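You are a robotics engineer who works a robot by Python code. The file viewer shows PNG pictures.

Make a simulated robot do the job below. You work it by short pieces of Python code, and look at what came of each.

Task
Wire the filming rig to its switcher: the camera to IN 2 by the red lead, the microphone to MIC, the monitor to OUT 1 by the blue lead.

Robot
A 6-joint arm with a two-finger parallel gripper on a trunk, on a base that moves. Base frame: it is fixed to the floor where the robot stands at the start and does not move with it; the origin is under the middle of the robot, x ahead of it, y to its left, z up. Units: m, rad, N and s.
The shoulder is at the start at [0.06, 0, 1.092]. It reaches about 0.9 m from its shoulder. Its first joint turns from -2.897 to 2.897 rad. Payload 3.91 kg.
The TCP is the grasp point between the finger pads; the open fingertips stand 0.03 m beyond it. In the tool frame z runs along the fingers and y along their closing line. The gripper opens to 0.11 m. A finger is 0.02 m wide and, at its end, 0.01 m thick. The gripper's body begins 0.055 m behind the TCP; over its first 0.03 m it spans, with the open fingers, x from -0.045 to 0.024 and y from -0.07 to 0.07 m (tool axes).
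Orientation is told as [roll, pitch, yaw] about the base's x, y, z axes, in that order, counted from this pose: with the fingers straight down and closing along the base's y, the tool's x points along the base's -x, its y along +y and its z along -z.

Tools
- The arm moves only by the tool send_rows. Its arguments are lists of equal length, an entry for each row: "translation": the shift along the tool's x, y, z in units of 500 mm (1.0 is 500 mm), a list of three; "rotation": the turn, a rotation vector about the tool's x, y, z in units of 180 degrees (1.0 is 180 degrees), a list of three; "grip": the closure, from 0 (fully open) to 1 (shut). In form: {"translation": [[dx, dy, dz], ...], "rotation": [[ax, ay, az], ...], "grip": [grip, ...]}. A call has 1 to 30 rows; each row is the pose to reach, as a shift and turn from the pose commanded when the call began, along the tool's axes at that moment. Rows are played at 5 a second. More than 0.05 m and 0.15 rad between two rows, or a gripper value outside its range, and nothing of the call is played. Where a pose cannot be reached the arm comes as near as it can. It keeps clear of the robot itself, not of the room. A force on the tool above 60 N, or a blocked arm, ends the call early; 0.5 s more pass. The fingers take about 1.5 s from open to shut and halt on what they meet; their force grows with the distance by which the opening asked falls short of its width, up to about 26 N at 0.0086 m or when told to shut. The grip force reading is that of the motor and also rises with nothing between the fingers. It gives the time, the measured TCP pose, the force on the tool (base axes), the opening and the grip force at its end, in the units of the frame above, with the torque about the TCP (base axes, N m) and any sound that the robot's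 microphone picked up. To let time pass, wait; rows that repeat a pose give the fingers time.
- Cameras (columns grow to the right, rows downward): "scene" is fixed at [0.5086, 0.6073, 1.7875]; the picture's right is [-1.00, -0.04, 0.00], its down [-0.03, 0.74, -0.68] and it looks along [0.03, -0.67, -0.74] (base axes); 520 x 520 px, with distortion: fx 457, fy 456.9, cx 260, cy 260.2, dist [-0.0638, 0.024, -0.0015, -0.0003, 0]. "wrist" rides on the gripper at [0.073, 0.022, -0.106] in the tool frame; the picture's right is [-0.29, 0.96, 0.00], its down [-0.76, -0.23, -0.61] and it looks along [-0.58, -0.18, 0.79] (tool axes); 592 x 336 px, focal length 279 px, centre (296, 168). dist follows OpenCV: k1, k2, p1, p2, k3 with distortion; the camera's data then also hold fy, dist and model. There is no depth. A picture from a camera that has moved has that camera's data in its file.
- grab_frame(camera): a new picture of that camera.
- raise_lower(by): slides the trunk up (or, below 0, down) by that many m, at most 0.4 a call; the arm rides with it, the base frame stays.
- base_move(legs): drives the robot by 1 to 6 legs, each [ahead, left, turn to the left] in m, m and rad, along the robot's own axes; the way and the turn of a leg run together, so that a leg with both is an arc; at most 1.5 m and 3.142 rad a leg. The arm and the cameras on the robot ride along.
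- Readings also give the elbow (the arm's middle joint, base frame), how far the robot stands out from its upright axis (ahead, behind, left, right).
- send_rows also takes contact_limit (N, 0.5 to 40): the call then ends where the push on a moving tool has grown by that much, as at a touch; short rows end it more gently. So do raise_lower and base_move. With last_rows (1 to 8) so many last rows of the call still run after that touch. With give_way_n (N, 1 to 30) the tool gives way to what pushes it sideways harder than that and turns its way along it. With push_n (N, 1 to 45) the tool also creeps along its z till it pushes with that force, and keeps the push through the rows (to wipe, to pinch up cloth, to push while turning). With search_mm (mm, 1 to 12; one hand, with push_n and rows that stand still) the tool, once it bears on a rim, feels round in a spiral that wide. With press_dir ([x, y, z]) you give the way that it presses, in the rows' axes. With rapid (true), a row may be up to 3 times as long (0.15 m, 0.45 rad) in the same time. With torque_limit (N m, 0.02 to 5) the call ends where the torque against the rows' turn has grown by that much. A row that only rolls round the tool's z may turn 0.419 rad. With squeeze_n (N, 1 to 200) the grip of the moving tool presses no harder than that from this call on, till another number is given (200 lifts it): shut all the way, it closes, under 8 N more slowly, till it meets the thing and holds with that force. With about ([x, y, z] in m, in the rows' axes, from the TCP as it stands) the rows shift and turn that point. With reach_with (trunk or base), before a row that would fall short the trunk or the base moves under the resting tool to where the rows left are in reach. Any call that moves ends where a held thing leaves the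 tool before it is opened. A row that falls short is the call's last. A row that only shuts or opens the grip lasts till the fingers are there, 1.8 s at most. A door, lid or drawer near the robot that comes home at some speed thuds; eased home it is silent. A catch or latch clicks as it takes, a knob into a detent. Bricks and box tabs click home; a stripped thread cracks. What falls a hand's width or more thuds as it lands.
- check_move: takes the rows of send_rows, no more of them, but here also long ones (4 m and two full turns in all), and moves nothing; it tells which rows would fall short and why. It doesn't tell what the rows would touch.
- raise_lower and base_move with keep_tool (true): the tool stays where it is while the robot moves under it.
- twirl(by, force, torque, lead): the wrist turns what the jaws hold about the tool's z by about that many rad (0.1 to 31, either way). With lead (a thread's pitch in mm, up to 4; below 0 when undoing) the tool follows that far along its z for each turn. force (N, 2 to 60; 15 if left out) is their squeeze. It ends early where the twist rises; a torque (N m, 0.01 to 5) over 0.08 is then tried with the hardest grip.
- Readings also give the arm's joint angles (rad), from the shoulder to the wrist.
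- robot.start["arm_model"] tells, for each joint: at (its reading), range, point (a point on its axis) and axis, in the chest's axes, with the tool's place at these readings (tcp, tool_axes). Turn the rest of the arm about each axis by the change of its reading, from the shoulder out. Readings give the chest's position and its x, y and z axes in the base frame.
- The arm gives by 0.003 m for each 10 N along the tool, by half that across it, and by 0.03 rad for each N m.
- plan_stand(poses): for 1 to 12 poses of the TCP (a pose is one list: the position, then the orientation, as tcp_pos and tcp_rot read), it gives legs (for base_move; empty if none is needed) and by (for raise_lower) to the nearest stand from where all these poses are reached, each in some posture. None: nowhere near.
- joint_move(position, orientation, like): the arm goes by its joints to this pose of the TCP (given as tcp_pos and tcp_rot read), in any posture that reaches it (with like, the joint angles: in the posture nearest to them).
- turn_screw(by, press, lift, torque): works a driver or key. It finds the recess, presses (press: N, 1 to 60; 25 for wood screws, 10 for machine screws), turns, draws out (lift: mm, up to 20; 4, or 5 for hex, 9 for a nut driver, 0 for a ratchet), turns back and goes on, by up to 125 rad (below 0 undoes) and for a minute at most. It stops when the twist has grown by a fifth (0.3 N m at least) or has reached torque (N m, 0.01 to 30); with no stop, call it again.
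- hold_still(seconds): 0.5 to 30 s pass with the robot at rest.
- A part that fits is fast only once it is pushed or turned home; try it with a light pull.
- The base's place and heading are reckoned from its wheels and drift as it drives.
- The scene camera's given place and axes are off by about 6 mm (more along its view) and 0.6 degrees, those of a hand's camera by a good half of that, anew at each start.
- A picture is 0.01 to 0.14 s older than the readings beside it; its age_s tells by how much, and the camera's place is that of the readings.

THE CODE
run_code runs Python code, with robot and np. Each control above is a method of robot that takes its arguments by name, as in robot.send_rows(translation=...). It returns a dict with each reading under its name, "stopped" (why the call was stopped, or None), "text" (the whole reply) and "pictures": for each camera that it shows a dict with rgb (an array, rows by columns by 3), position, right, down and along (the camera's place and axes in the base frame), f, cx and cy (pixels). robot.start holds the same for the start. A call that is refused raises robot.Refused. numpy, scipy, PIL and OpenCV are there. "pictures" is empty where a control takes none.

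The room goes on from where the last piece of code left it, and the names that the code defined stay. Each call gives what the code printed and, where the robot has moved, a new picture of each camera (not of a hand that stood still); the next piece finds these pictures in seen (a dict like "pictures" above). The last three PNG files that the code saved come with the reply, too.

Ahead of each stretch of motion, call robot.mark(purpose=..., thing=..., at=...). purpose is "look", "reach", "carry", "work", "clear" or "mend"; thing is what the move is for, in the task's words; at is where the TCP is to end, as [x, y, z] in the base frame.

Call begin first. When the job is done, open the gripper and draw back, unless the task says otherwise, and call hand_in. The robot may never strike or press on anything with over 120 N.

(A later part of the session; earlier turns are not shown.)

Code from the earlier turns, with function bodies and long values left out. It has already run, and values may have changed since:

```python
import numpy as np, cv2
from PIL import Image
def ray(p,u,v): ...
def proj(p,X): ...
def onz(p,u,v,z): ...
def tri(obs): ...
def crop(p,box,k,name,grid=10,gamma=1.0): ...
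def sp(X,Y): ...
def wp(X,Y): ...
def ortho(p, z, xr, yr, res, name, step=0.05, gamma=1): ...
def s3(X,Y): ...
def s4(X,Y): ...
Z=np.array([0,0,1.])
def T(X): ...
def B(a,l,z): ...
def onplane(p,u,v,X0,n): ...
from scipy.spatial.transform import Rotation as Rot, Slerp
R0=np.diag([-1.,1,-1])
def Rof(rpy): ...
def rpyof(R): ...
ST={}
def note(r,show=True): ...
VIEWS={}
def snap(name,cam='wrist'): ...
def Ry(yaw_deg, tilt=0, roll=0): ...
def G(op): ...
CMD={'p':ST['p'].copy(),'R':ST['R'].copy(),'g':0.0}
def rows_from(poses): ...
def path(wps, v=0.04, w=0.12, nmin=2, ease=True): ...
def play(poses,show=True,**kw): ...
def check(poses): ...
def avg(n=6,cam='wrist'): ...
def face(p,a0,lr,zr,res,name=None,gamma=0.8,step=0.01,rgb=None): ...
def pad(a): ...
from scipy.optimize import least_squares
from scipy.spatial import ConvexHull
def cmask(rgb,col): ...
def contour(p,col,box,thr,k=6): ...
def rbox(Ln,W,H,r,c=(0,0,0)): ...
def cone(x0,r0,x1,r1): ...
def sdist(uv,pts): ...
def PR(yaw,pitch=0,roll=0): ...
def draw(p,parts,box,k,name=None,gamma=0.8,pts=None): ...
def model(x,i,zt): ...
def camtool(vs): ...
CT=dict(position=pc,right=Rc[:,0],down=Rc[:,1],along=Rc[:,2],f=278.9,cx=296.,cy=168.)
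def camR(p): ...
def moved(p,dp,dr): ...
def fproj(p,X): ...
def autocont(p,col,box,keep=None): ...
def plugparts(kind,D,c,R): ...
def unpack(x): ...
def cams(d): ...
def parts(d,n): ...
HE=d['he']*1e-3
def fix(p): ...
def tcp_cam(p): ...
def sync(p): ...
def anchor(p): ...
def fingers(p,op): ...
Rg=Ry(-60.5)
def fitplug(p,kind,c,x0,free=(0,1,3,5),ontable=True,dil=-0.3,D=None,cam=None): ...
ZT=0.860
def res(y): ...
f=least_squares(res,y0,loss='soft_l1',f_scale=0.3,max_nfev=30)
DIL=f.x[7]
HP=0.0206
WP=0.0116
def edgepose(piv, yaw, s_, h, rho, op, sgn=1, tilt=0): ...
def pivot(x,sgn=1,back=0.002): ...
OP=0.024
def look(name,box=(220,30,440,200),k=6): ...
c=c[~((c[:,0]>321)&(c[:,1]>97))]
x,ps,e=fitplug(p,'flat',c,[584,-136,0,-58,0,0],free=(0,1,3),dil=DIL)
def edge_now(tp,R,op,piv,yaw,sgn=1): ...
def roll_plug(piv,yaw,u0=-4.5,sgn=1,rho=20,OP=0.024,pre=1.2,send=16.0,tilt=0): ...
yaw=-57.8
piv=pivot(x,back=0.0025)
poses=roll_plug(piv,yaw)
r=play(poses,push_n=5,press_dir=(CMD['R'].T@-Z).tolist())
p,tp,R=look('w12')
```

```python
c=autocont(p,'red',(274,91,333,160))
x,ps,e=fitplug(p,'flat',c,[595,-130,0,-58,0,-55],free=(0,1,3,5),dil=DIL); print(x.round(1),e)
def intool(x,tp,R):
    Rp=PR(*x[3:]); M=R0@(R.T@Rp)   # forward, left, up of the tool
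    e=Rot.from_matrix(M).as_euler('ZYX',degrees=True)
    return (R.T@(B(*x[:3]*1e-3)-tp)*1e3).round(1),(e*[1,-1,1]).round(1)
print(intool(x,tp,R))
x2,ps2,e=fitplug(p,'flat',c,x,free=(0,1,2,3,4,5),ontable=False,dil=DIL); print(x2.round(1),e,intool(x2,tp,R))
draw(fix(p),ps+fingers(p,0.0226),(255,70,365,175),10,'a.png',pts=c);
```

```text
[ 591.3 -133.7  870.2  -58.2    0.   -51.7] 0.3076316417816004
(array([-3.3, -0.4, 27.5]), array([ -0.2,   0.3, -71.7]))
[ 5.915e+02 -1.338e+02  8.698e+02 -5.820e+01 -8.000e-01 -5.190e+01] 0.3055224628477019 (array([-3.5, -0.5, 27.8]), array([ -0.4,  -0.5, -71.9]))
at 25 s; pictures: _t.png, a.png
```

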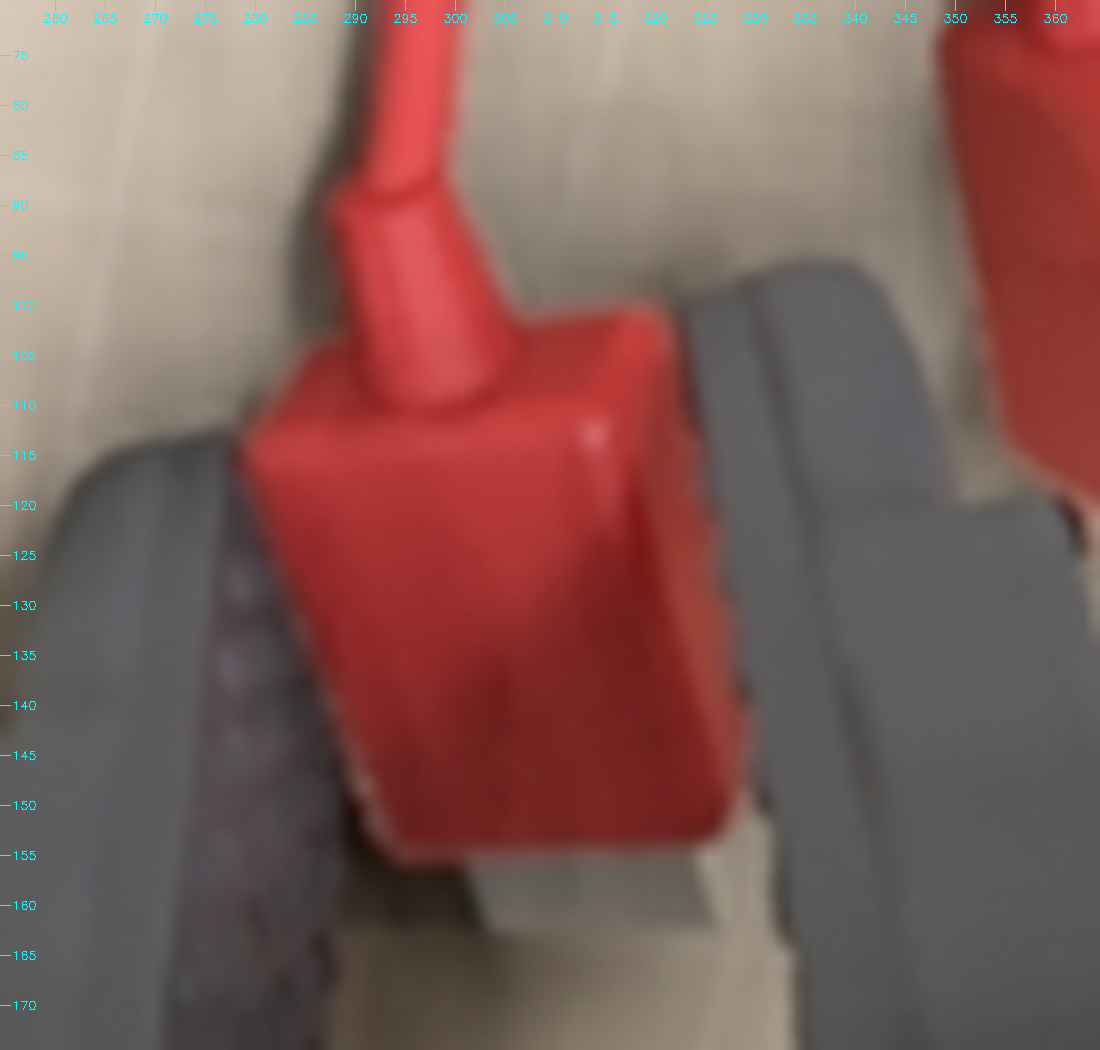

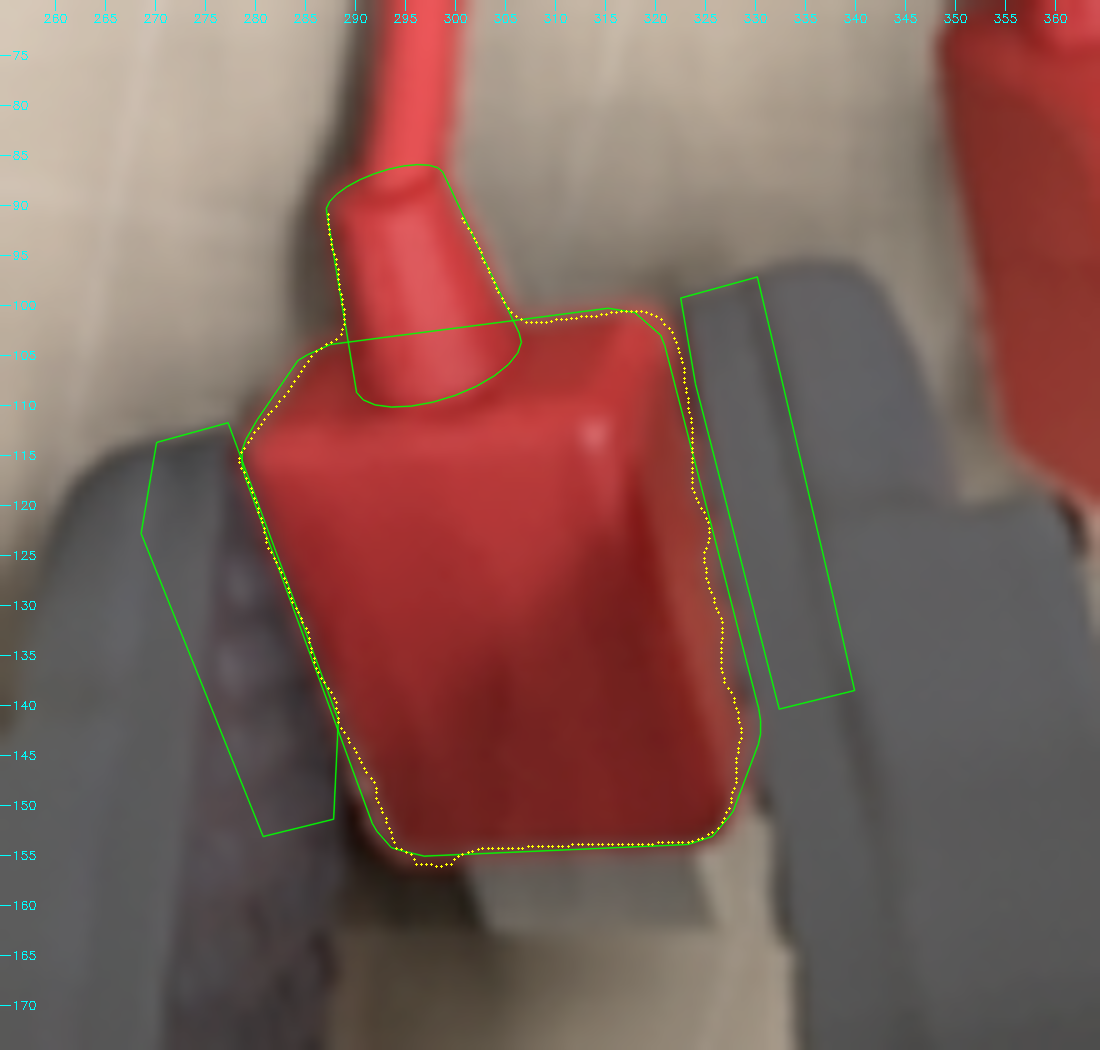

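```python
def seat_poses(tp,R,yaw,shift=-0.003,sgn=1,g=G(0.0175),tilt=0):
    side=Ry(yaw)[:,1]*sgn
    Q=tp+R@np.array([0,-sgn*0.008,0.036]); Q[2]=ZT
    rel=R.T@(tp-Q); poses=[]
    for k,rho in enumerate((16,11,6,2,0,0,0)):
        Rk=Ry(yaw,tilt,sgn*rho); dz=[0,0.5,1.2,2.5,4,5.5,6.5][k]*1e-3
        poses.append((Q+Rk@rel-Z*dz+side*shift*min(1,(k+1)/4),Rk,g))
    return poses
CMD['p']=tp.copy(); CMD['R']=Rot.from_matrix([R,ST['R']]).mean().as_matrix()
poses=seat_poses(tp,R,yaw); print([T(q[0]).round(4) for q in poses])
robot.mark(purpose='work',thing='red lead',at=poses[-1][0].tolist())
r=play(poses,push_n=6,press_dir=(CMD['R'].T@-Z).tolist(),squeeze_n=5)
p,tp,R=look('w13')
```

```text
[array([ 0.5834, -0.1347,  0.8964]), array([ 0.5855, -0.1334,  0.8959]), array([ 0.5875, -0.1321,  0.895 ]), array([ 0.589 , -0.1311,  0.8933]), array([ 0.5901, -0.1305,  0.8916]), array([ 0.5901, -0.1305,  0.8901]), array([ 0.5901, -0.1305,  0.8891])]
t 26.3 T [ 0.59   -0.1312  0.8899] rot [ 0.000e+00  1.000e-03 -1.579e+00] F [-3.2 -0.  10.4] Tq [-0.03  0.04  0.02] open 0.0207 gf 4.8 stopped None
   joint angles: [0.674, 1.11, 0.0, 0.955, 0.0, 1.077, 0.325] | joints allow a turn about the tool's z of: [2.618, -3.316]
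cam tcp [ 0.5899 -0.1298  0.8897] [ 2.9000e-03  8.0000e-04 -1.5783e+00] cmd [ 0.59   -0.1312  0.8899] [ 0.000e+00  1.000e-03 -1.579e+00]
at 26 s; pictures: scene, wrist, a.png
```

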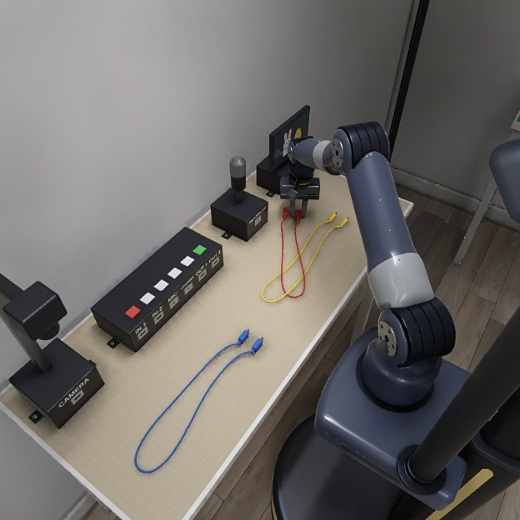

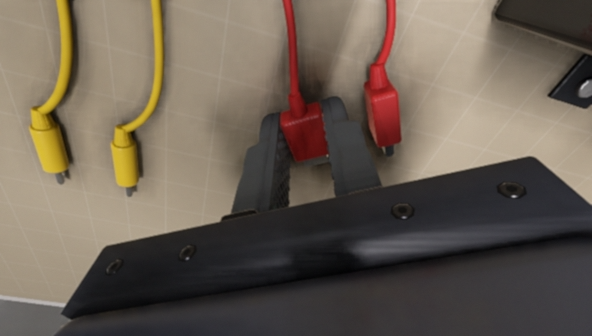

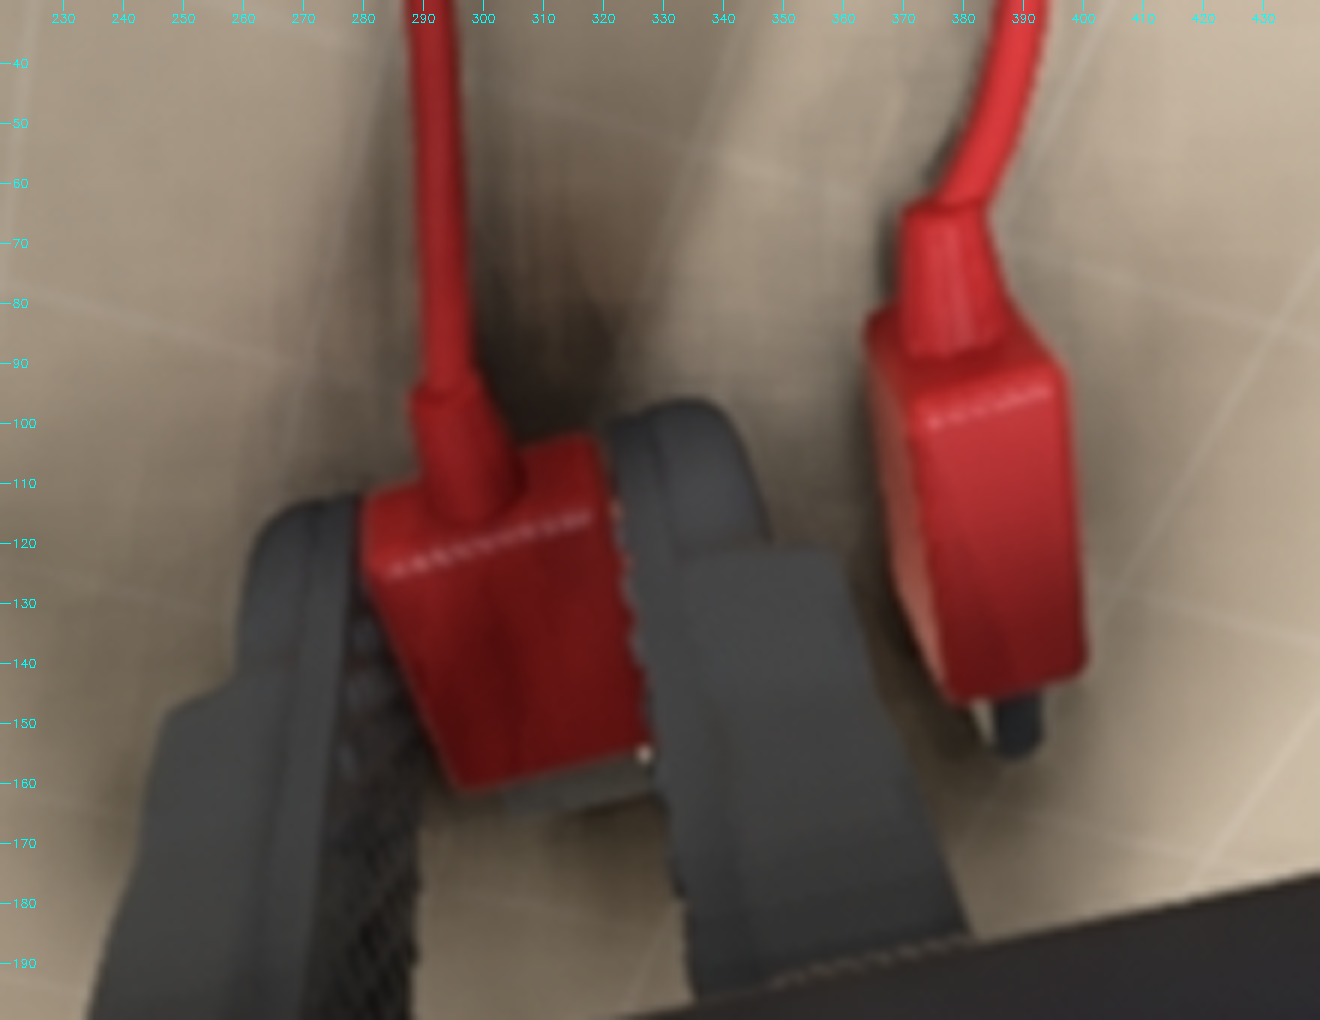

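```python
c=autocont(p,'red',(274,95,333,166))
x,ps,e=fitplug(p,'flat',c,[592,-133,0,-58,0,-90],free=(0,1,3,5),dil=DIL); print(x.round(1),e,intool(x,tp,R))
CMD['p']=(tp+ST['p'])/2-Z*0.003; CMD['R']=Rot.from_matrix([R,ST['R']]).mean().as_matrix()
robot.mark(purpose='carry',thing='red lead',at=B(0.635,0.402,0.923).tolist())
r=play([(CMD['p']+Z*0.0025,CMD['R'],1.0)],squeeze_n=200)
print(r['opening'],r['grasp_force'])
if r['opening']>0.017:
    pp=path([(B(0.585,-0.122,0.935),Ry(-56),1.0),(B(0.56,0.0,0.975),Ry(-38),1.0),(B(0.565,0.16,0.975),Ry(-14),1.0),(B(0.588,0.29,0.965),Ry(0),1.0)],v=0.032)
    print(len(pp)); r=play(pp)
p,tp,R=look('w14',(100,60,500,260),3)
```

```text
[ 590.7 -132.8  866.2  -60.4    0.   -91.5] 0.42063896656376853 (array([-3. , -0.9, 23.5]), array([ -2.4,   0.1, -91.7]))
t 26.9 T [ 0.5905 -0.1311  0.8899] rot [-2.000e-03 -1.000e-03 -1.571e+00] F [-3.6  1.5  5.3] Tq [ 0.04 -0.04  0.  ] open 0.0197 gf 23.8 stopped None
   joint angles: [0.674, 1.11, 0.0, 0.953, -0.002, 1.079, 0.319] | joints allow a turn about the tool's z of: [2.618, -3.316]
0.0197 23.8
16
t 31.3 T [0.5874 0.2898 0.9632] rot [-0.001 -0.002 -0.565] F [-0.4  0.3 -0.6] Tq [0.03 0.02 0.04] open 0.0199 gf 24.1 stopped None
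   joint angles: [-0.108, 0.681, 0.0, 1.532, -0.002, 0.923, 0.093] | joints allow a turn about the tool's z of: [2.793, -2.967]
cam tcp [0.5857 0.2903 0.963 ] [-0.     -0.0031 -0.5631] cmd [0.588 0.29  0.965] [ 0.      0.     -0.5672]
at 31 s; pictures: scene, wrist, a.png
```

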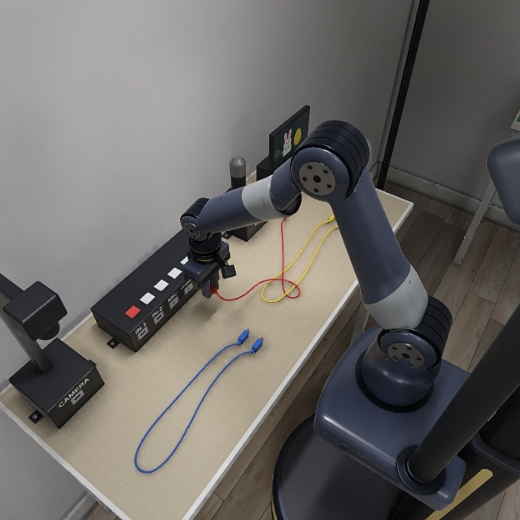

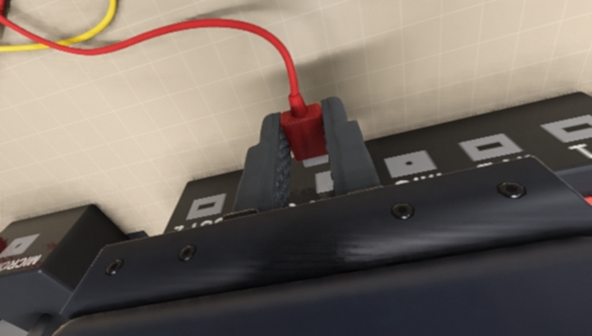

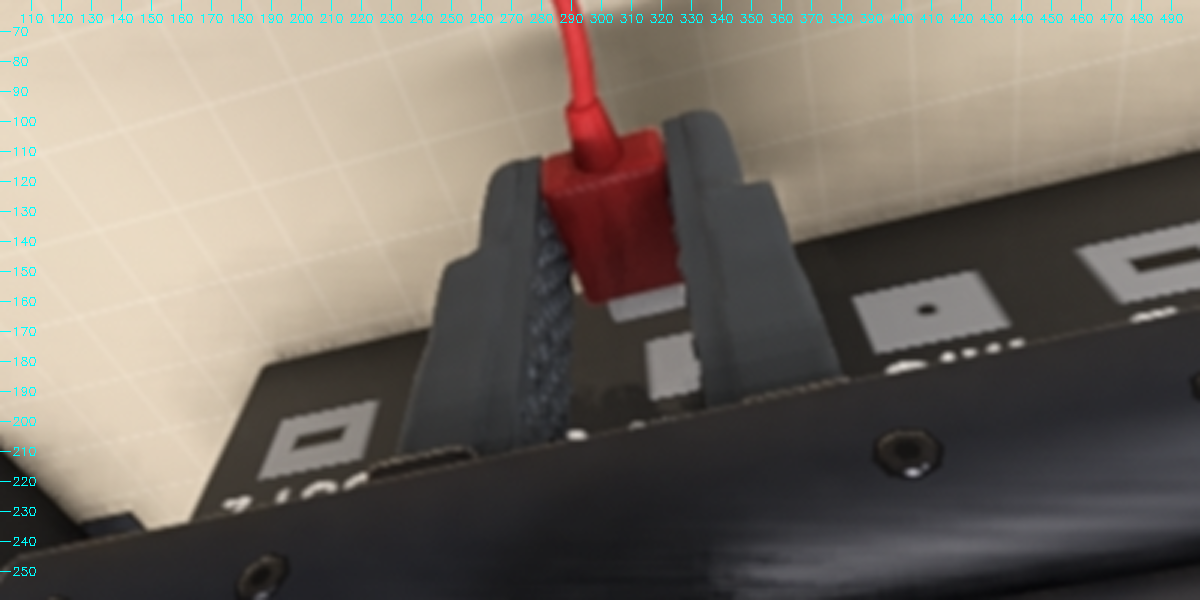

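```python
def gcont(p,box,thr=None,k=6,minlen=30):
    x0,y0,x1,y1=box; m=p['rgb'][y0:y1,x0:x1].astype(np.float32).mean(2)
    if thr is None: thr=(np.percentile(m,10)+np.percentile(m,88))/2
    M=(cv2.resize(m,None,fx=k,fy=k,interpolation=cv2.INTER_CUBIC)>thr).astype(np.uint8)
    cs,_=cv2.findContours(M,cv2.RETR_LIST,cv2.CHAIN_APPROX_NONE)
    c=np.vstack([c[:,0,:] for c in cs if len(c)>minlen]).astype(float)
    ok=(c[:,0]>1)&(c[:,1]>1)&(c[:,0]<M.shape[1]-2)&(c[:,1]<M.shape[0]-2)
    return ((c[ok]+0.5)/k-0.5+[x0,y0])[::4]
def rect(a,l,z,w,h,psi=0):
    # psi: the face's turn (deg)
    R=PR(psi); c=B(a,l,z)
    return np.array([c+R@[0,i*w/2,j*h/2] for i,j in((-1,-1),(1,-1),(1,1),(-1,1))])
p=VIEWS['w14']; cam=fix(p)
e1=T(onz(cam,187,181.5,ZT)); e2=T(onz(cam,583,91.5,ZT)); e3=T(onz(cam,400,133,ZT)); print(e1,e2,e3,np.degrees(np.arctan2(-(e2[0]-e1[0]),e2[1]-e1[1])))
a0=(e1[0]+e2[0])/2
f1=face(cam,a0,(0.14,0.50),(0.85,0.935),0.00025)
crop(p,(370,80,592,200),6,'b.png')
Image.fromarray(f1).save('a.png')
```

```text
[0.65525407 0.15361793 0.86      ] [0.65958358 0.49472027 0.86      ] [0.6577413  0.35681243 0.86      ] -0.7272002809517429
at 31 s; pictures: b.png, a.png
```

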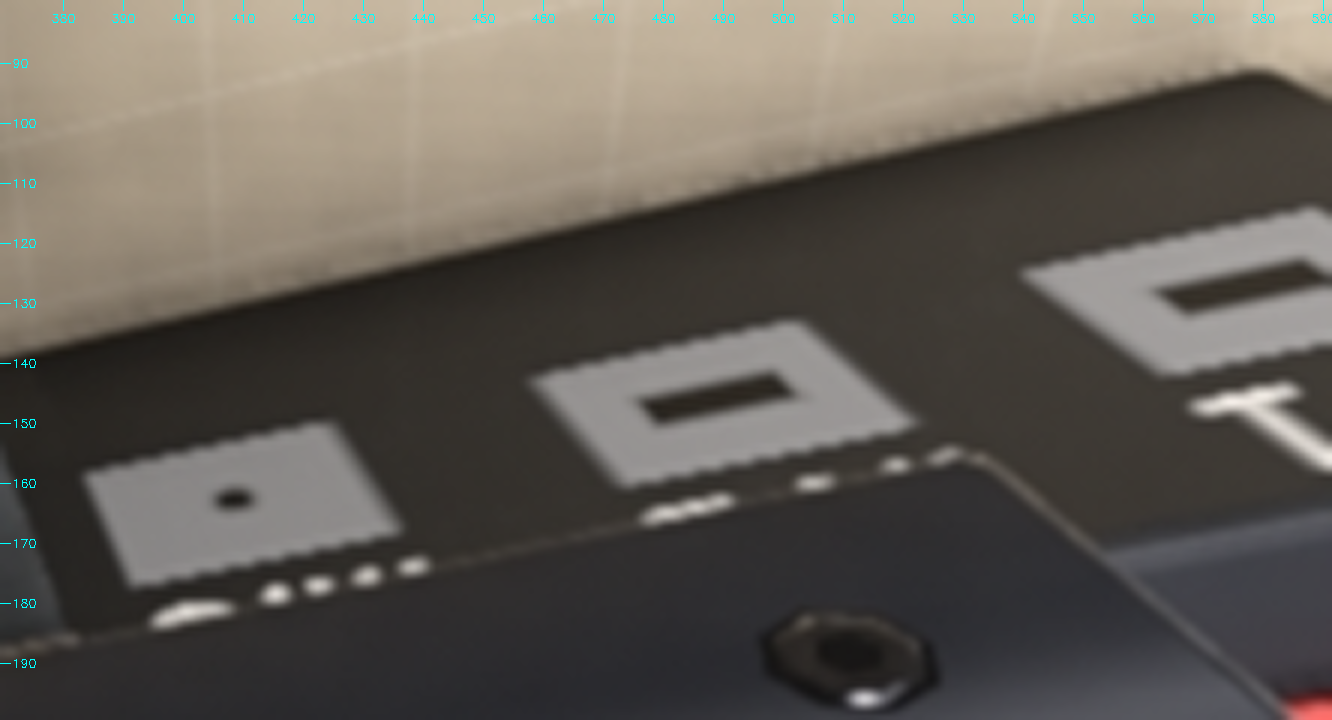

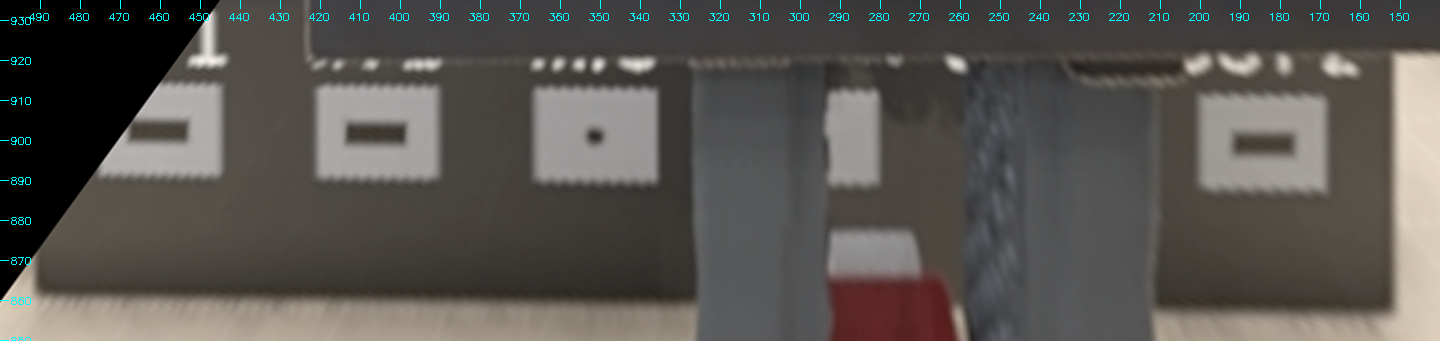

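```python
anchor(VIEWS['w14']); PSI=-0.75
pp=path([(B(0.600,0.375,0.945),Ry(PSI),1.0),(B(0.6165,0.406,0.9243),Ry(PSI),1.0)],v=0.026)
r=play(pp)
p,tp,R=look('w15',(100,60,500,260),3)
crop(p,(265,85,355,205),10,'b.png');
```

```text
t 33.0 T [0.6166 0.4051 0.9241] rot [ 0.004  0.001 -0.574] F [ 0.6  0.  -0.3] Tq [-0.04  0.02  0.01] open 0.0199 gf 24.3 stopped None
   joint angles: [-0.326, 0.862, 0.0, 1.337, 0.005, 0.941, 0.318] | joints allow a turn about the tool's z of: [2.618, -3.316]
cam tcp [0.6168 0.4051 0.9248] [ 0.006   0.0012 -0.5722] cmd [0.6165 0.406  0.9243] [ 0.      0.     -0.5803]
at 33 s; pictures: scene, wrist, a.png, b.png
```

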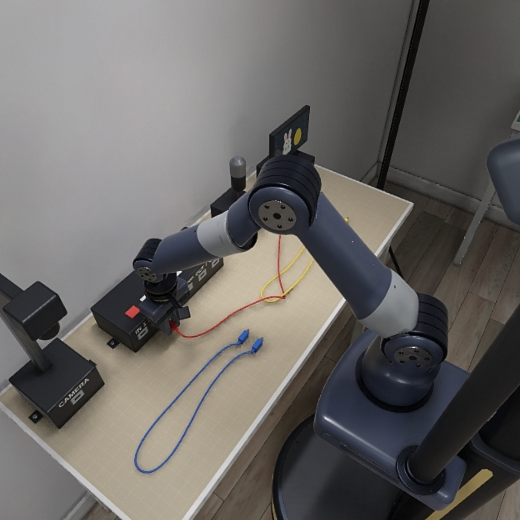

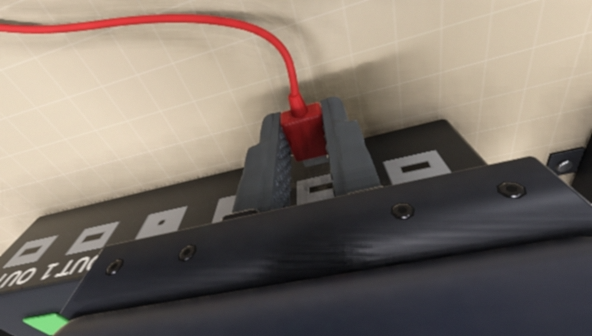

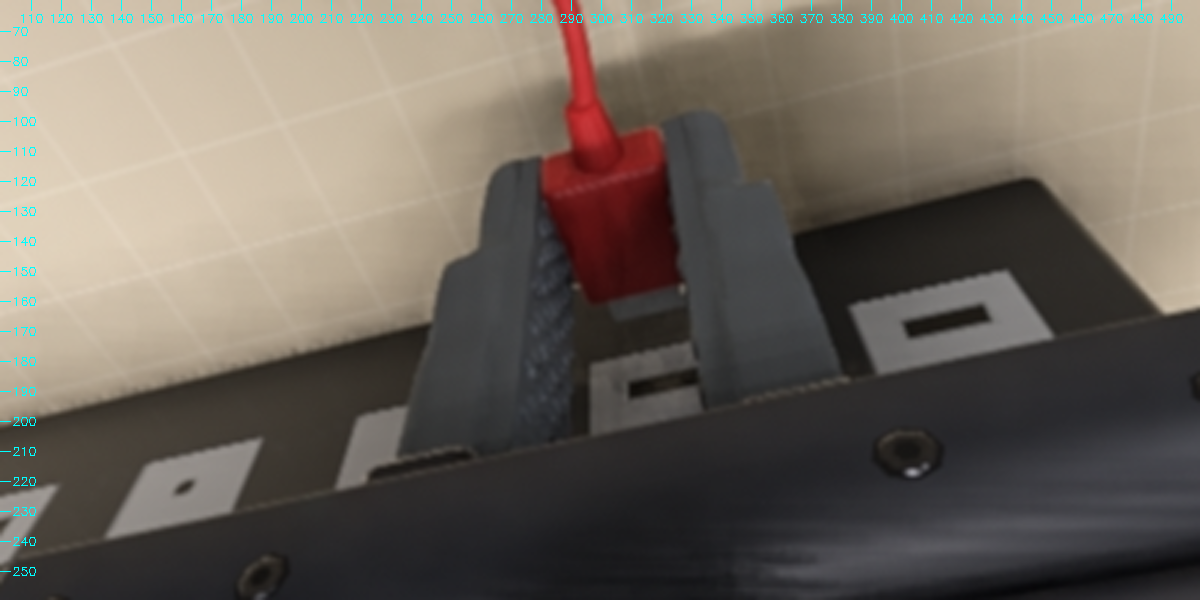

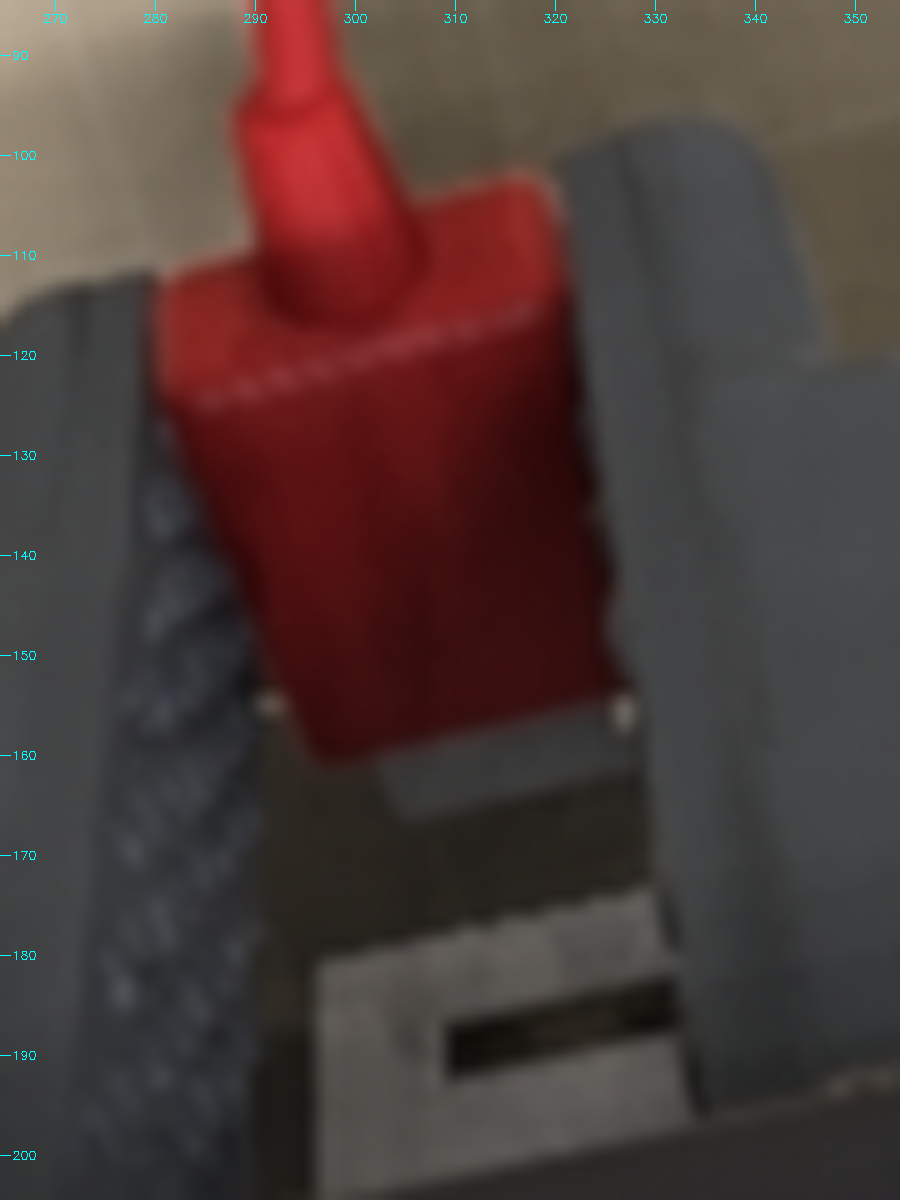

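```python
from scipy.ndimage import map_coordinates
def edgepts(p,cam,X,sign,n=10,win=2.5,minc=12,occl=None):
    # subpixel edge points along the projected polygon X; sign=+1: brighter inside
    g=cv2.GaussianBlur(p['rgb'].astype(np.float32).mean(2),(0,0),0.5); uv=fproj(cam,X); cen=uv.mean(0); out=[]
    for i in range(len(uv)):
        a,b=uv[i],uv[(i+1)%len(uv)]; d_=b-a; Ln=np.linalg.norm(d_); nn=np.array([d_[1],-d_[0]])/Ln
        if nn@(a-cen)<0: nn=-nn
        m=max(1,min(n,int(Ln/2.5)))
        for t in (np.linspace(0.15,0.85,m) if m>1 else [0.5]):
            q=a+d_*t
            if not(4<q[0]<587 and 4<q[1]<331) or (occl is not None and occl[int(q[1]),int(q[0])]): continue
            ts=np.arange(-win,win+0.01,0.1); pr=map_coordinates(g,[q[1]+ts*nn[1],q[0]+ts*nn[0]],order=3)
            gr=-sign*np.gradient(pr,ts); k=np.argmax(gr)
            if 1<k<len(ts)-2 and gr[k]>minc*0.5: out.append((i,*(q+ts[k]*nn)))
    return np.array(out)
def edgeres(cam,X,E):
    uv=fproj(cam,X); cen=uv.mean(0); i=E[:,0].astype(int); a=uv[i]; b=uv[(i+1)%len(uv)]; d_=b-a
    nn=np.c_[d_[:,1],-d_[:,0]]/np.linalg.norm(d_,axis=1)[:,None]; nn*=np.sign((nn*(a-cen)).sum(1))[:,None]
    return ((E[:,1:]-a)*nn).sum(1)
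def occluder(op,plug=True):
    m=np.zeros((336,592),np.uint8); ct=fix(CT)
    cv2.fillPoly(m,[np.array([[104,244],[531,155],[592,205],[592,336],[50,336],[62,314]])],1)
    for sy in(-1,1):
        for t,z0,z1 in((0.0105,0.03,0.015),(0.0165,0.017,-0.02),(0.024,-0.02,-0.06)):
            X=np.array([[sx*0.0098,sy*(op/2+0.0005+tt),z] for sx in(-1,1) for tt in(0,t) for z in(z0,z1)])
            uv=fproj(ct,X); cv2.fillPoly(m,[np.round(uv[ConvexHull(uv).vertices]).astype(np.int32)],1)
    if plug: cv2.fillPoly(m,[np.array([[280,90],[322,90],[332,165],[298,172]])],1)
    return cv2.dilate(m,np.ones((7,7),np.uint8))>0
def swmodel(y):
    a,l,z,psi,pitch,w,h,sw,sh=y[:9]; out=[]
    for i in range(6):
        dl=(1-i)*pitch; c=np.array([a-dl*np.sin(np.radians(psi)),l+dl*np.cos(np.radians(psi)),z])*1e-3
        out.append((rect(*c,w*1e-3,h*1e-3,psi),1))
        if i in(0,1,4,5): out.append((rect(*c,sw*1e-3,sh*1e-3,psi),-1))
    return out
def fitsw(vs,y0,op=0.02,freehe=False):
    oc=occluder(op); nv=len(vs); y=np.r_[y0,0,np.zeros(6*nv),np.zeros(6)]
    def cams(y): 
        he=HE+(y[-6:]*1e-3 if freehe else 0)
        return [moved(moved(VIEWS[v],he[:3],he[3:]),y[10+6*i:13+6*i]*1e-3,y[13+6*i:16+6*i]*1e-3) for i,v in enumerate(vs)]
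    for it in range(3):
        Cc=cams(y); E=[[edgepts(VIEWS[v],c,X,sg,occl=oc,win=3 if it==0 else 2) for X,sg in swmodel(y)] for v,c in zip(vs,Cc)]
        def res(y):
            M=swmodel(y); out=[]
            for c,Ev in zip(cams(y),E):
                for (X,sg),e in zip(M,Ev):
                    if len(e): 
                        q=(edgeres(c,X,e)-sg*y[9])/0.35; out.append(np.sign(q)*np.sqrt(np.log1p(q*q)))
            out+=[y[10:10+6*nv]/np.tile([.6,.6,.6,1.5,1.5,1.5],nv),y[-6:]/[.5,.6,1,2.5,2,2],[y[9]/0.2]]
            return np.concatenate(out)
        f=least_squares(res,y); y=f.x
    sd=np.sqrt(np.diag(np.linalg.inv(f.jac.T@f.jac)))
    return y,sd,cams(y),E
y,sd,Cc,E=fitsw(['w14','w15'],[658.5,406,901,-0.75,55,31,23.5,15,5.5])
print(y.round(2)); print(sd.round(2))
SW=y[:9].copy()
draw(Cc[1],[X for X,_ in swmodel(y)],(0,130,480,280),3,'a.png',pts=np.vstack([e[:,1:] for e in E[1] if len(e)]));
# socket in the tool frame as this picture sees it
def totool(cam,X):
    ct=fix(CT); Rk=camR(ct)@camR(cam).T
    return (np.atleast_2d(X)-cam['position'])@Rk.T+ct['position'],Rk
so,Rk=totool(Cc[1],B(*y[:3]*1e-3)); print('socket in tool',(so*1e3).round(2),'normal',(Rk@PR(y[3])[:,0]).round(4),'up',(Rk@Z).round(4))
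ct=fix(CT)
for uv in[(305,166.7),(328,161.7)]: print('blade edge',(onplane(ct,*uv,np.array([0,0,0.0241-0.0020]),Z)*1e3).round(2))
```

```text
[ 6.5564e+02  4.0413e+02  9.0491e+02 -6.3000e-01  5.3880e+01  3.0750e+01
  2.2910e+01  1.4830e+01  4.8600e+00 -1.5000e-01 -1.0000e-02  3.7000e-01
  3.7000e-01 -5.8000e-01  1.1600e+00  1.0500e+00  0.0000e+00 -3.7000e-01
 -3.7000e-01  1.2100e+00  3.0000e-01  5.7000e-01  0.0000e+00  0.0000e+00
  0.0000e+00  0.0000e+00  0.0000e+00  0.0000e+00]
[1.01 0.53 1.14 0.07 0.39 0.3  0.29 0.27 0.21 0.1  0.59 0.47 0.44 1.35
 1.13 0.95 0.59 0.47 0.44 1.35 0.96 0.95 0.5  0.6  1.   2.5  2.   2.  ]
socket in tool [[-39.5   -1.14  19.75]] normal [-1.     -0.0058 -0.0023] up [ 0.0022  0.0069 -1.    ]
blade edge [-23.79  -6.52  22.1 ]
blade edge [-24.05   6.84  22.1 ]
at 33 s; pictures: _t.png, a.png
```

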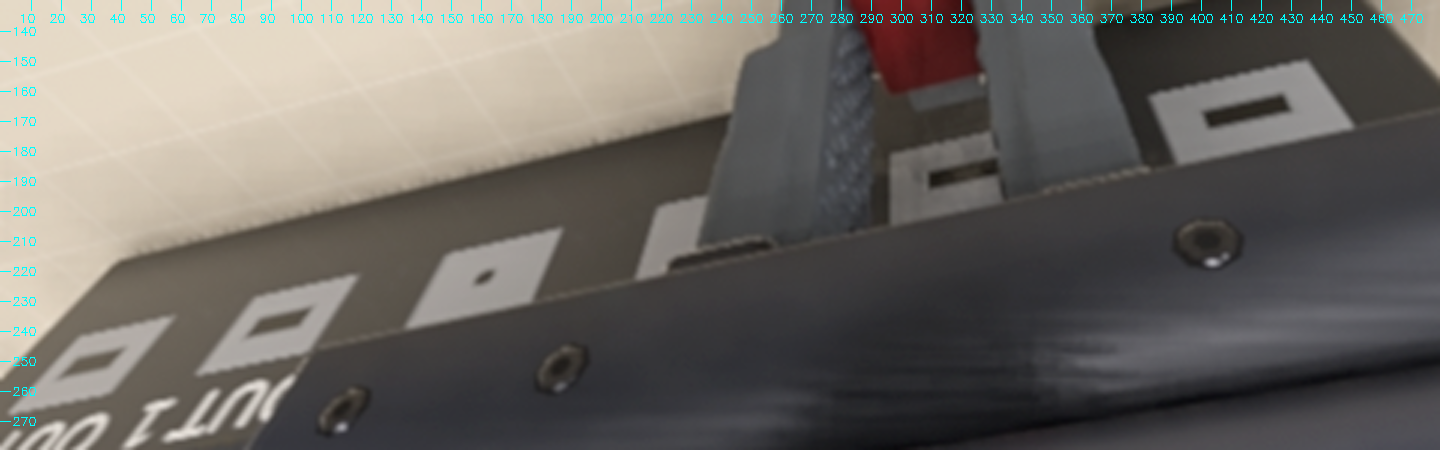

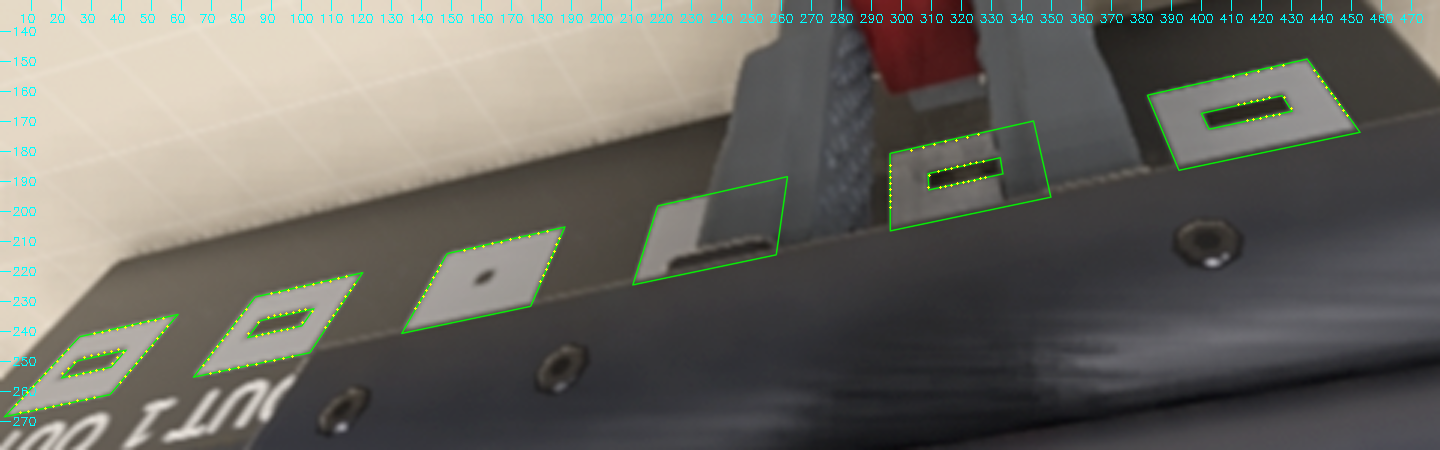

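```python
for v,uv,box in [('w10',(426.7,148.6),(392,57,448,146)),('w4',(411,135.8),(380,48,430,130)),('w7',(414.5,136.3),(383,50,434,132)),('w13',(389,155.7),(358,70,406,152))]:
    q=VIEWS[v]; c=autocont(q,'red',box); x1,_,e=fitplug(q,'flat',c,[623,-110,0,-58,0,0],free=(0,1,3),dil=DIL)
    X=onz(fix(q),*uv,ZT+0.0107+0.0068); print(v,(PR(x1[3]).T@(X-B(*x1[:3]*1e-3))*1e3).round(1),round(e,2))
# apparent bottom edge of the switcher on the fitted face plane
for v,cam,uvs in [('w14',Cc[0],[(400,133),(540,99.5)]),('w15',Cc[1],[(240,168),(370,137.2),(430,121.5),(120,195.7)])]:
    for uv in uvs: print(v,T(onplane(cam,*uv,B(*SW[:3]*1e-3),PR(SW[3])[:,0])).round(4))
p=VIEWS['w15']; c=autocont(p,'red',(274,96,333,166)); c=c[~((c[:,0]>321)&(c[:,1]>110)&(c[:,1]<153))]
tp,R=tcp_cam(p); x0=T(tp+R@[-0.003,0,0.024])*1e3
for fr in [(0,1,2),(0,1,2,4),(0,1,2,3,4,5)]:
    x,ps,e=fitplug(p,'flat',c,[*x0,-0.3,0,-90],free=fr,ontable=False,dil=DIL); print(intool(x,tp,R),e)
draw(fix(p),ps+fingers(p,0.0199),(265,85,355,205),10,'a.png',pts=c);
```

```text
w10 [22.4 -0.3  6.8] 0.21
w4 [22.3 -0.4  6.8] 0.19
w7 [21.8 -0.7  6.8] 0.2
w13 [22.  -0.2  6.8] 0.38
w14 [0.6551 0.3557 0.865 ]
w14 [0.6563 0.4623 0.8632]
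w15 [0.655  0.3454 0.8643]
w15 [0.6561 0.4415 0.8652]
w15 [0.6565 0.4815 0.8638]
w15 [0.6538 0.2394 0.8623]
(array([-5.7, -0.9, 28. ]), array([ -0. ,   0.1, -90.3])) 0.24530008870559372
(array([-4.4, -0.3, 25.2]), array([ -0.1,  -6.2, -90.3])) 0.1733888347473881
(array([-4.2, -0.2, 24.9]), array([ -0.,  -7., -92.])) 0.1734929717924446
at 33 s; pictures: _t.png, a.png
```

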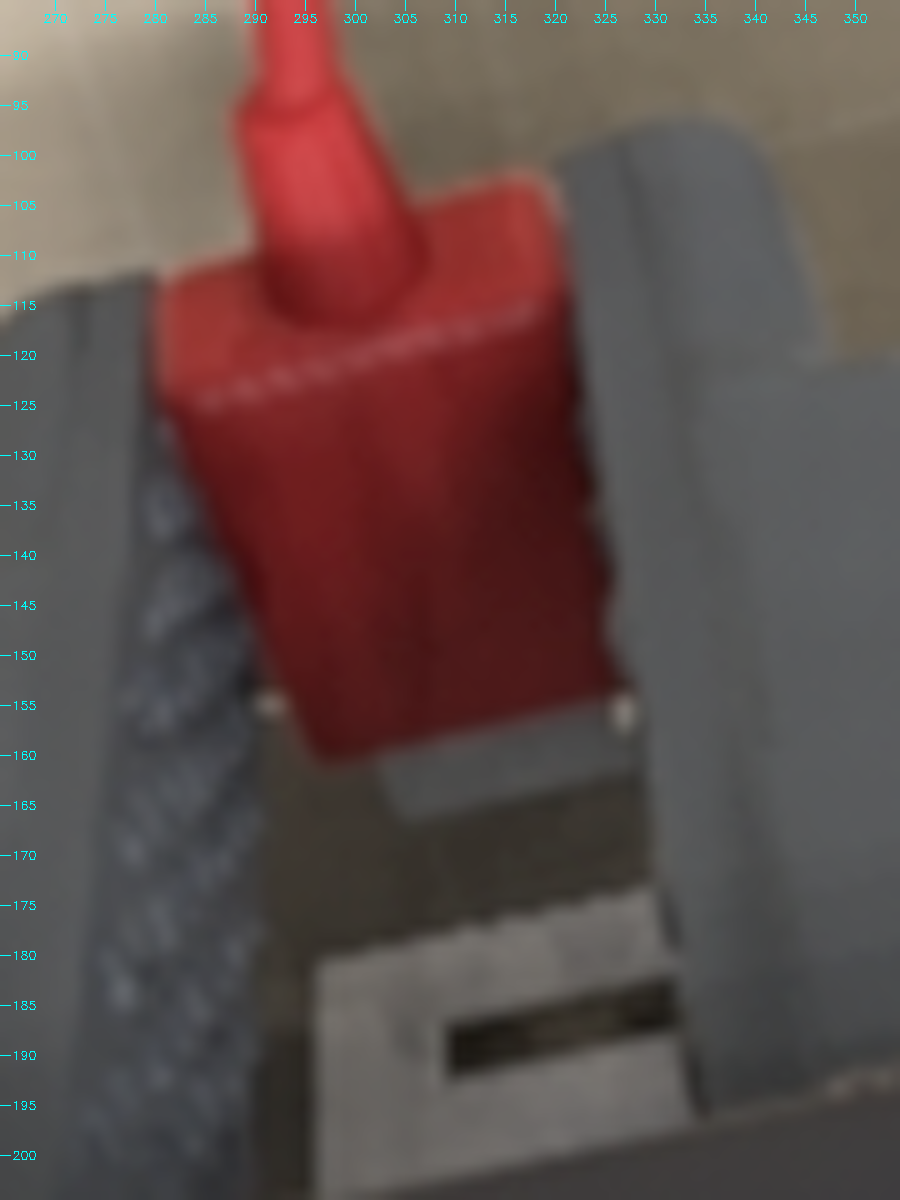

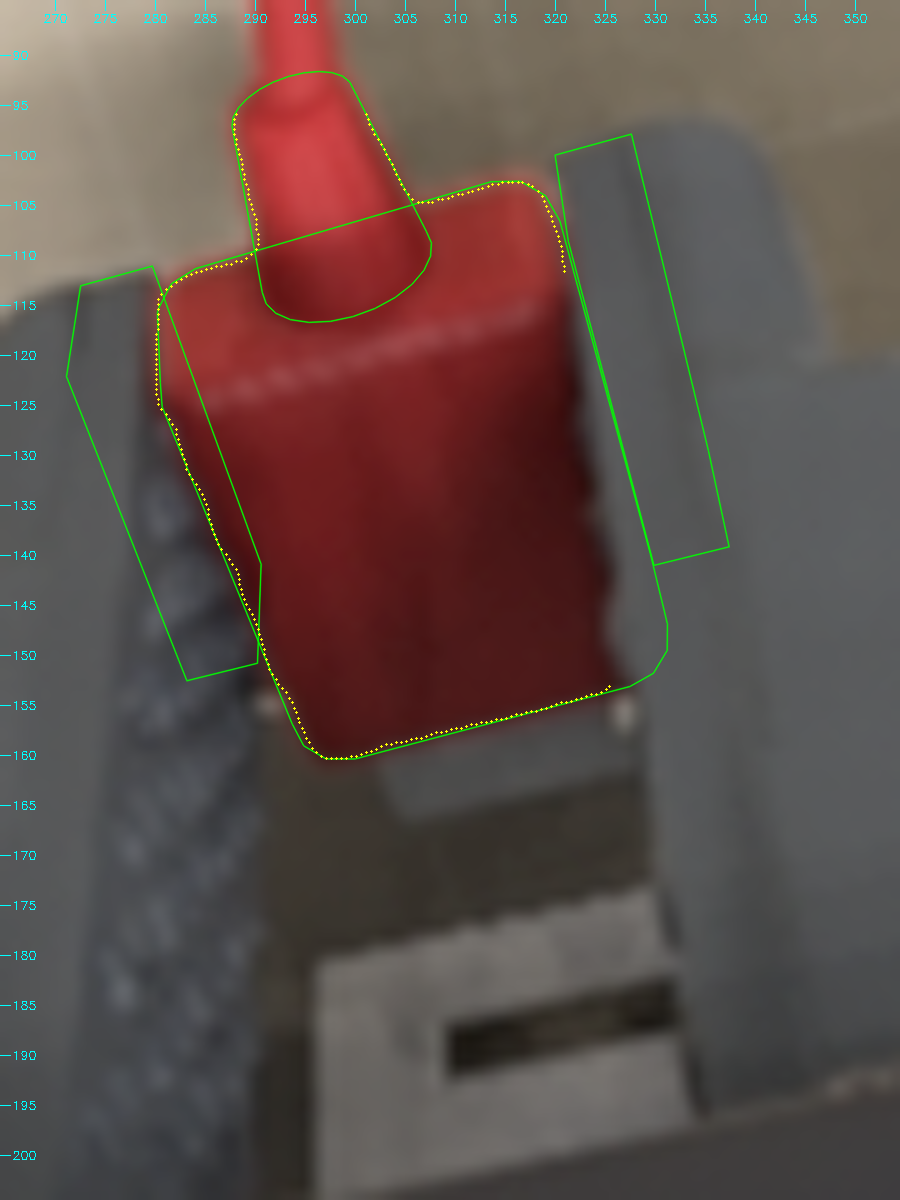

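```python
def align(tip_t,pitch,so_t,n_t,up_t,stand):
    # tip, socket, normal and up in the present tool frame; returns commanded pose with the tip 'stand' before the socket
    n=n_t/np.linalg.norm(n_t); up=up_t-n*(up_t@n); up/=np.linalg.norm(up)
    Fs=np.c_[n,np.cross(up,n),up]                       # socket frame in tool
    Fp=R0@Rot.from_euler('y',-np.radians(pitch)).as_matrix()   # plug frame in tool
    dR=Fs@Fp.T; dp=so_t-n*stand-dR@tip_t
    return CMD['p']+CMD['R']@dp,CMD['R']@dR,CMD['R']@n
TIP=np.array([-0.0255,0,0.0258]); PITCH=-4
pa,Ra,nrm=align(TIP,PITCH,np.array([-0.0410,-0.0015,0.0217]),Rk@PR(SW[3])[:,0],Rk@Z,0.004)
print(T(pa).round(4),rpyof(Ra).round(3),T(nrm).round(3))
robot.mark(purpose='work',thing='red lead into IN 2',at=(pa+nrm*0.012).tolist())
r=play(path([(pa,Ra,1.0)],v=0.008,w=0.04,ease=False))
pst=ST['p'].copy()
r=play([(pa+nrm*0.001*k,Ra,1.0) for k in range(1,15)],contact_limit=8)
p,tp,R=look('w16',(265,85,355,205),10); print('advance',((tp+ST['p'])/2-pst)@nrm)
```

```text
[0.6262 0.4047 0.9265] [-0.007 -0.072 -0.586] [ 1.    -0.019  0.002]
t 33.9 T [0.6273 0.4046 0.9263] rot [-0.006 -0.069 -0.583] F [0.  0.4 0.1] Tq [ 0.01 -0.    0.06] open 0.0199 gf 23.9 stopped None
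   joint angles: [-0.332, 0.85, 0.0, 1.354, -0.037, 0.873, 0.358] | joints allow a turn about the tool's z of: [2.618, -3.316]
t 36.6 T [0.6328 0.404  0.9276] rot [-0.009 -0.063 -0.585] F [-2.  -0.4  2.1] Tq [-0.01 -0.03  0.  ] open 0.0199 gf 24.0 stopped stopped in row 11: the force on the tool changed by as much as was asked; the commanded pose now lies on the row's line, as far along as the tool got
   joint angles: [-0.328, 0.864, 0.0, 1.323, -0.037, 0.897, 0.354] | joints allow a turn about the tool's z of: [2.618, -3.316] | stopped in row 11: the force on the tool changed by as much as was asked; the commanded pose now lies on the row's line, as far along as the tool got
cam tcp [0.6332 0.4057 0.9275] [-0.0081 -0.0621 -0.5815] cmd [0.6328 0.404  0.9276] [-0.009 -0.063 -0.585]
advance 0.005775797740508632
at 37 s; pictures: scene, wrist, a.png
```

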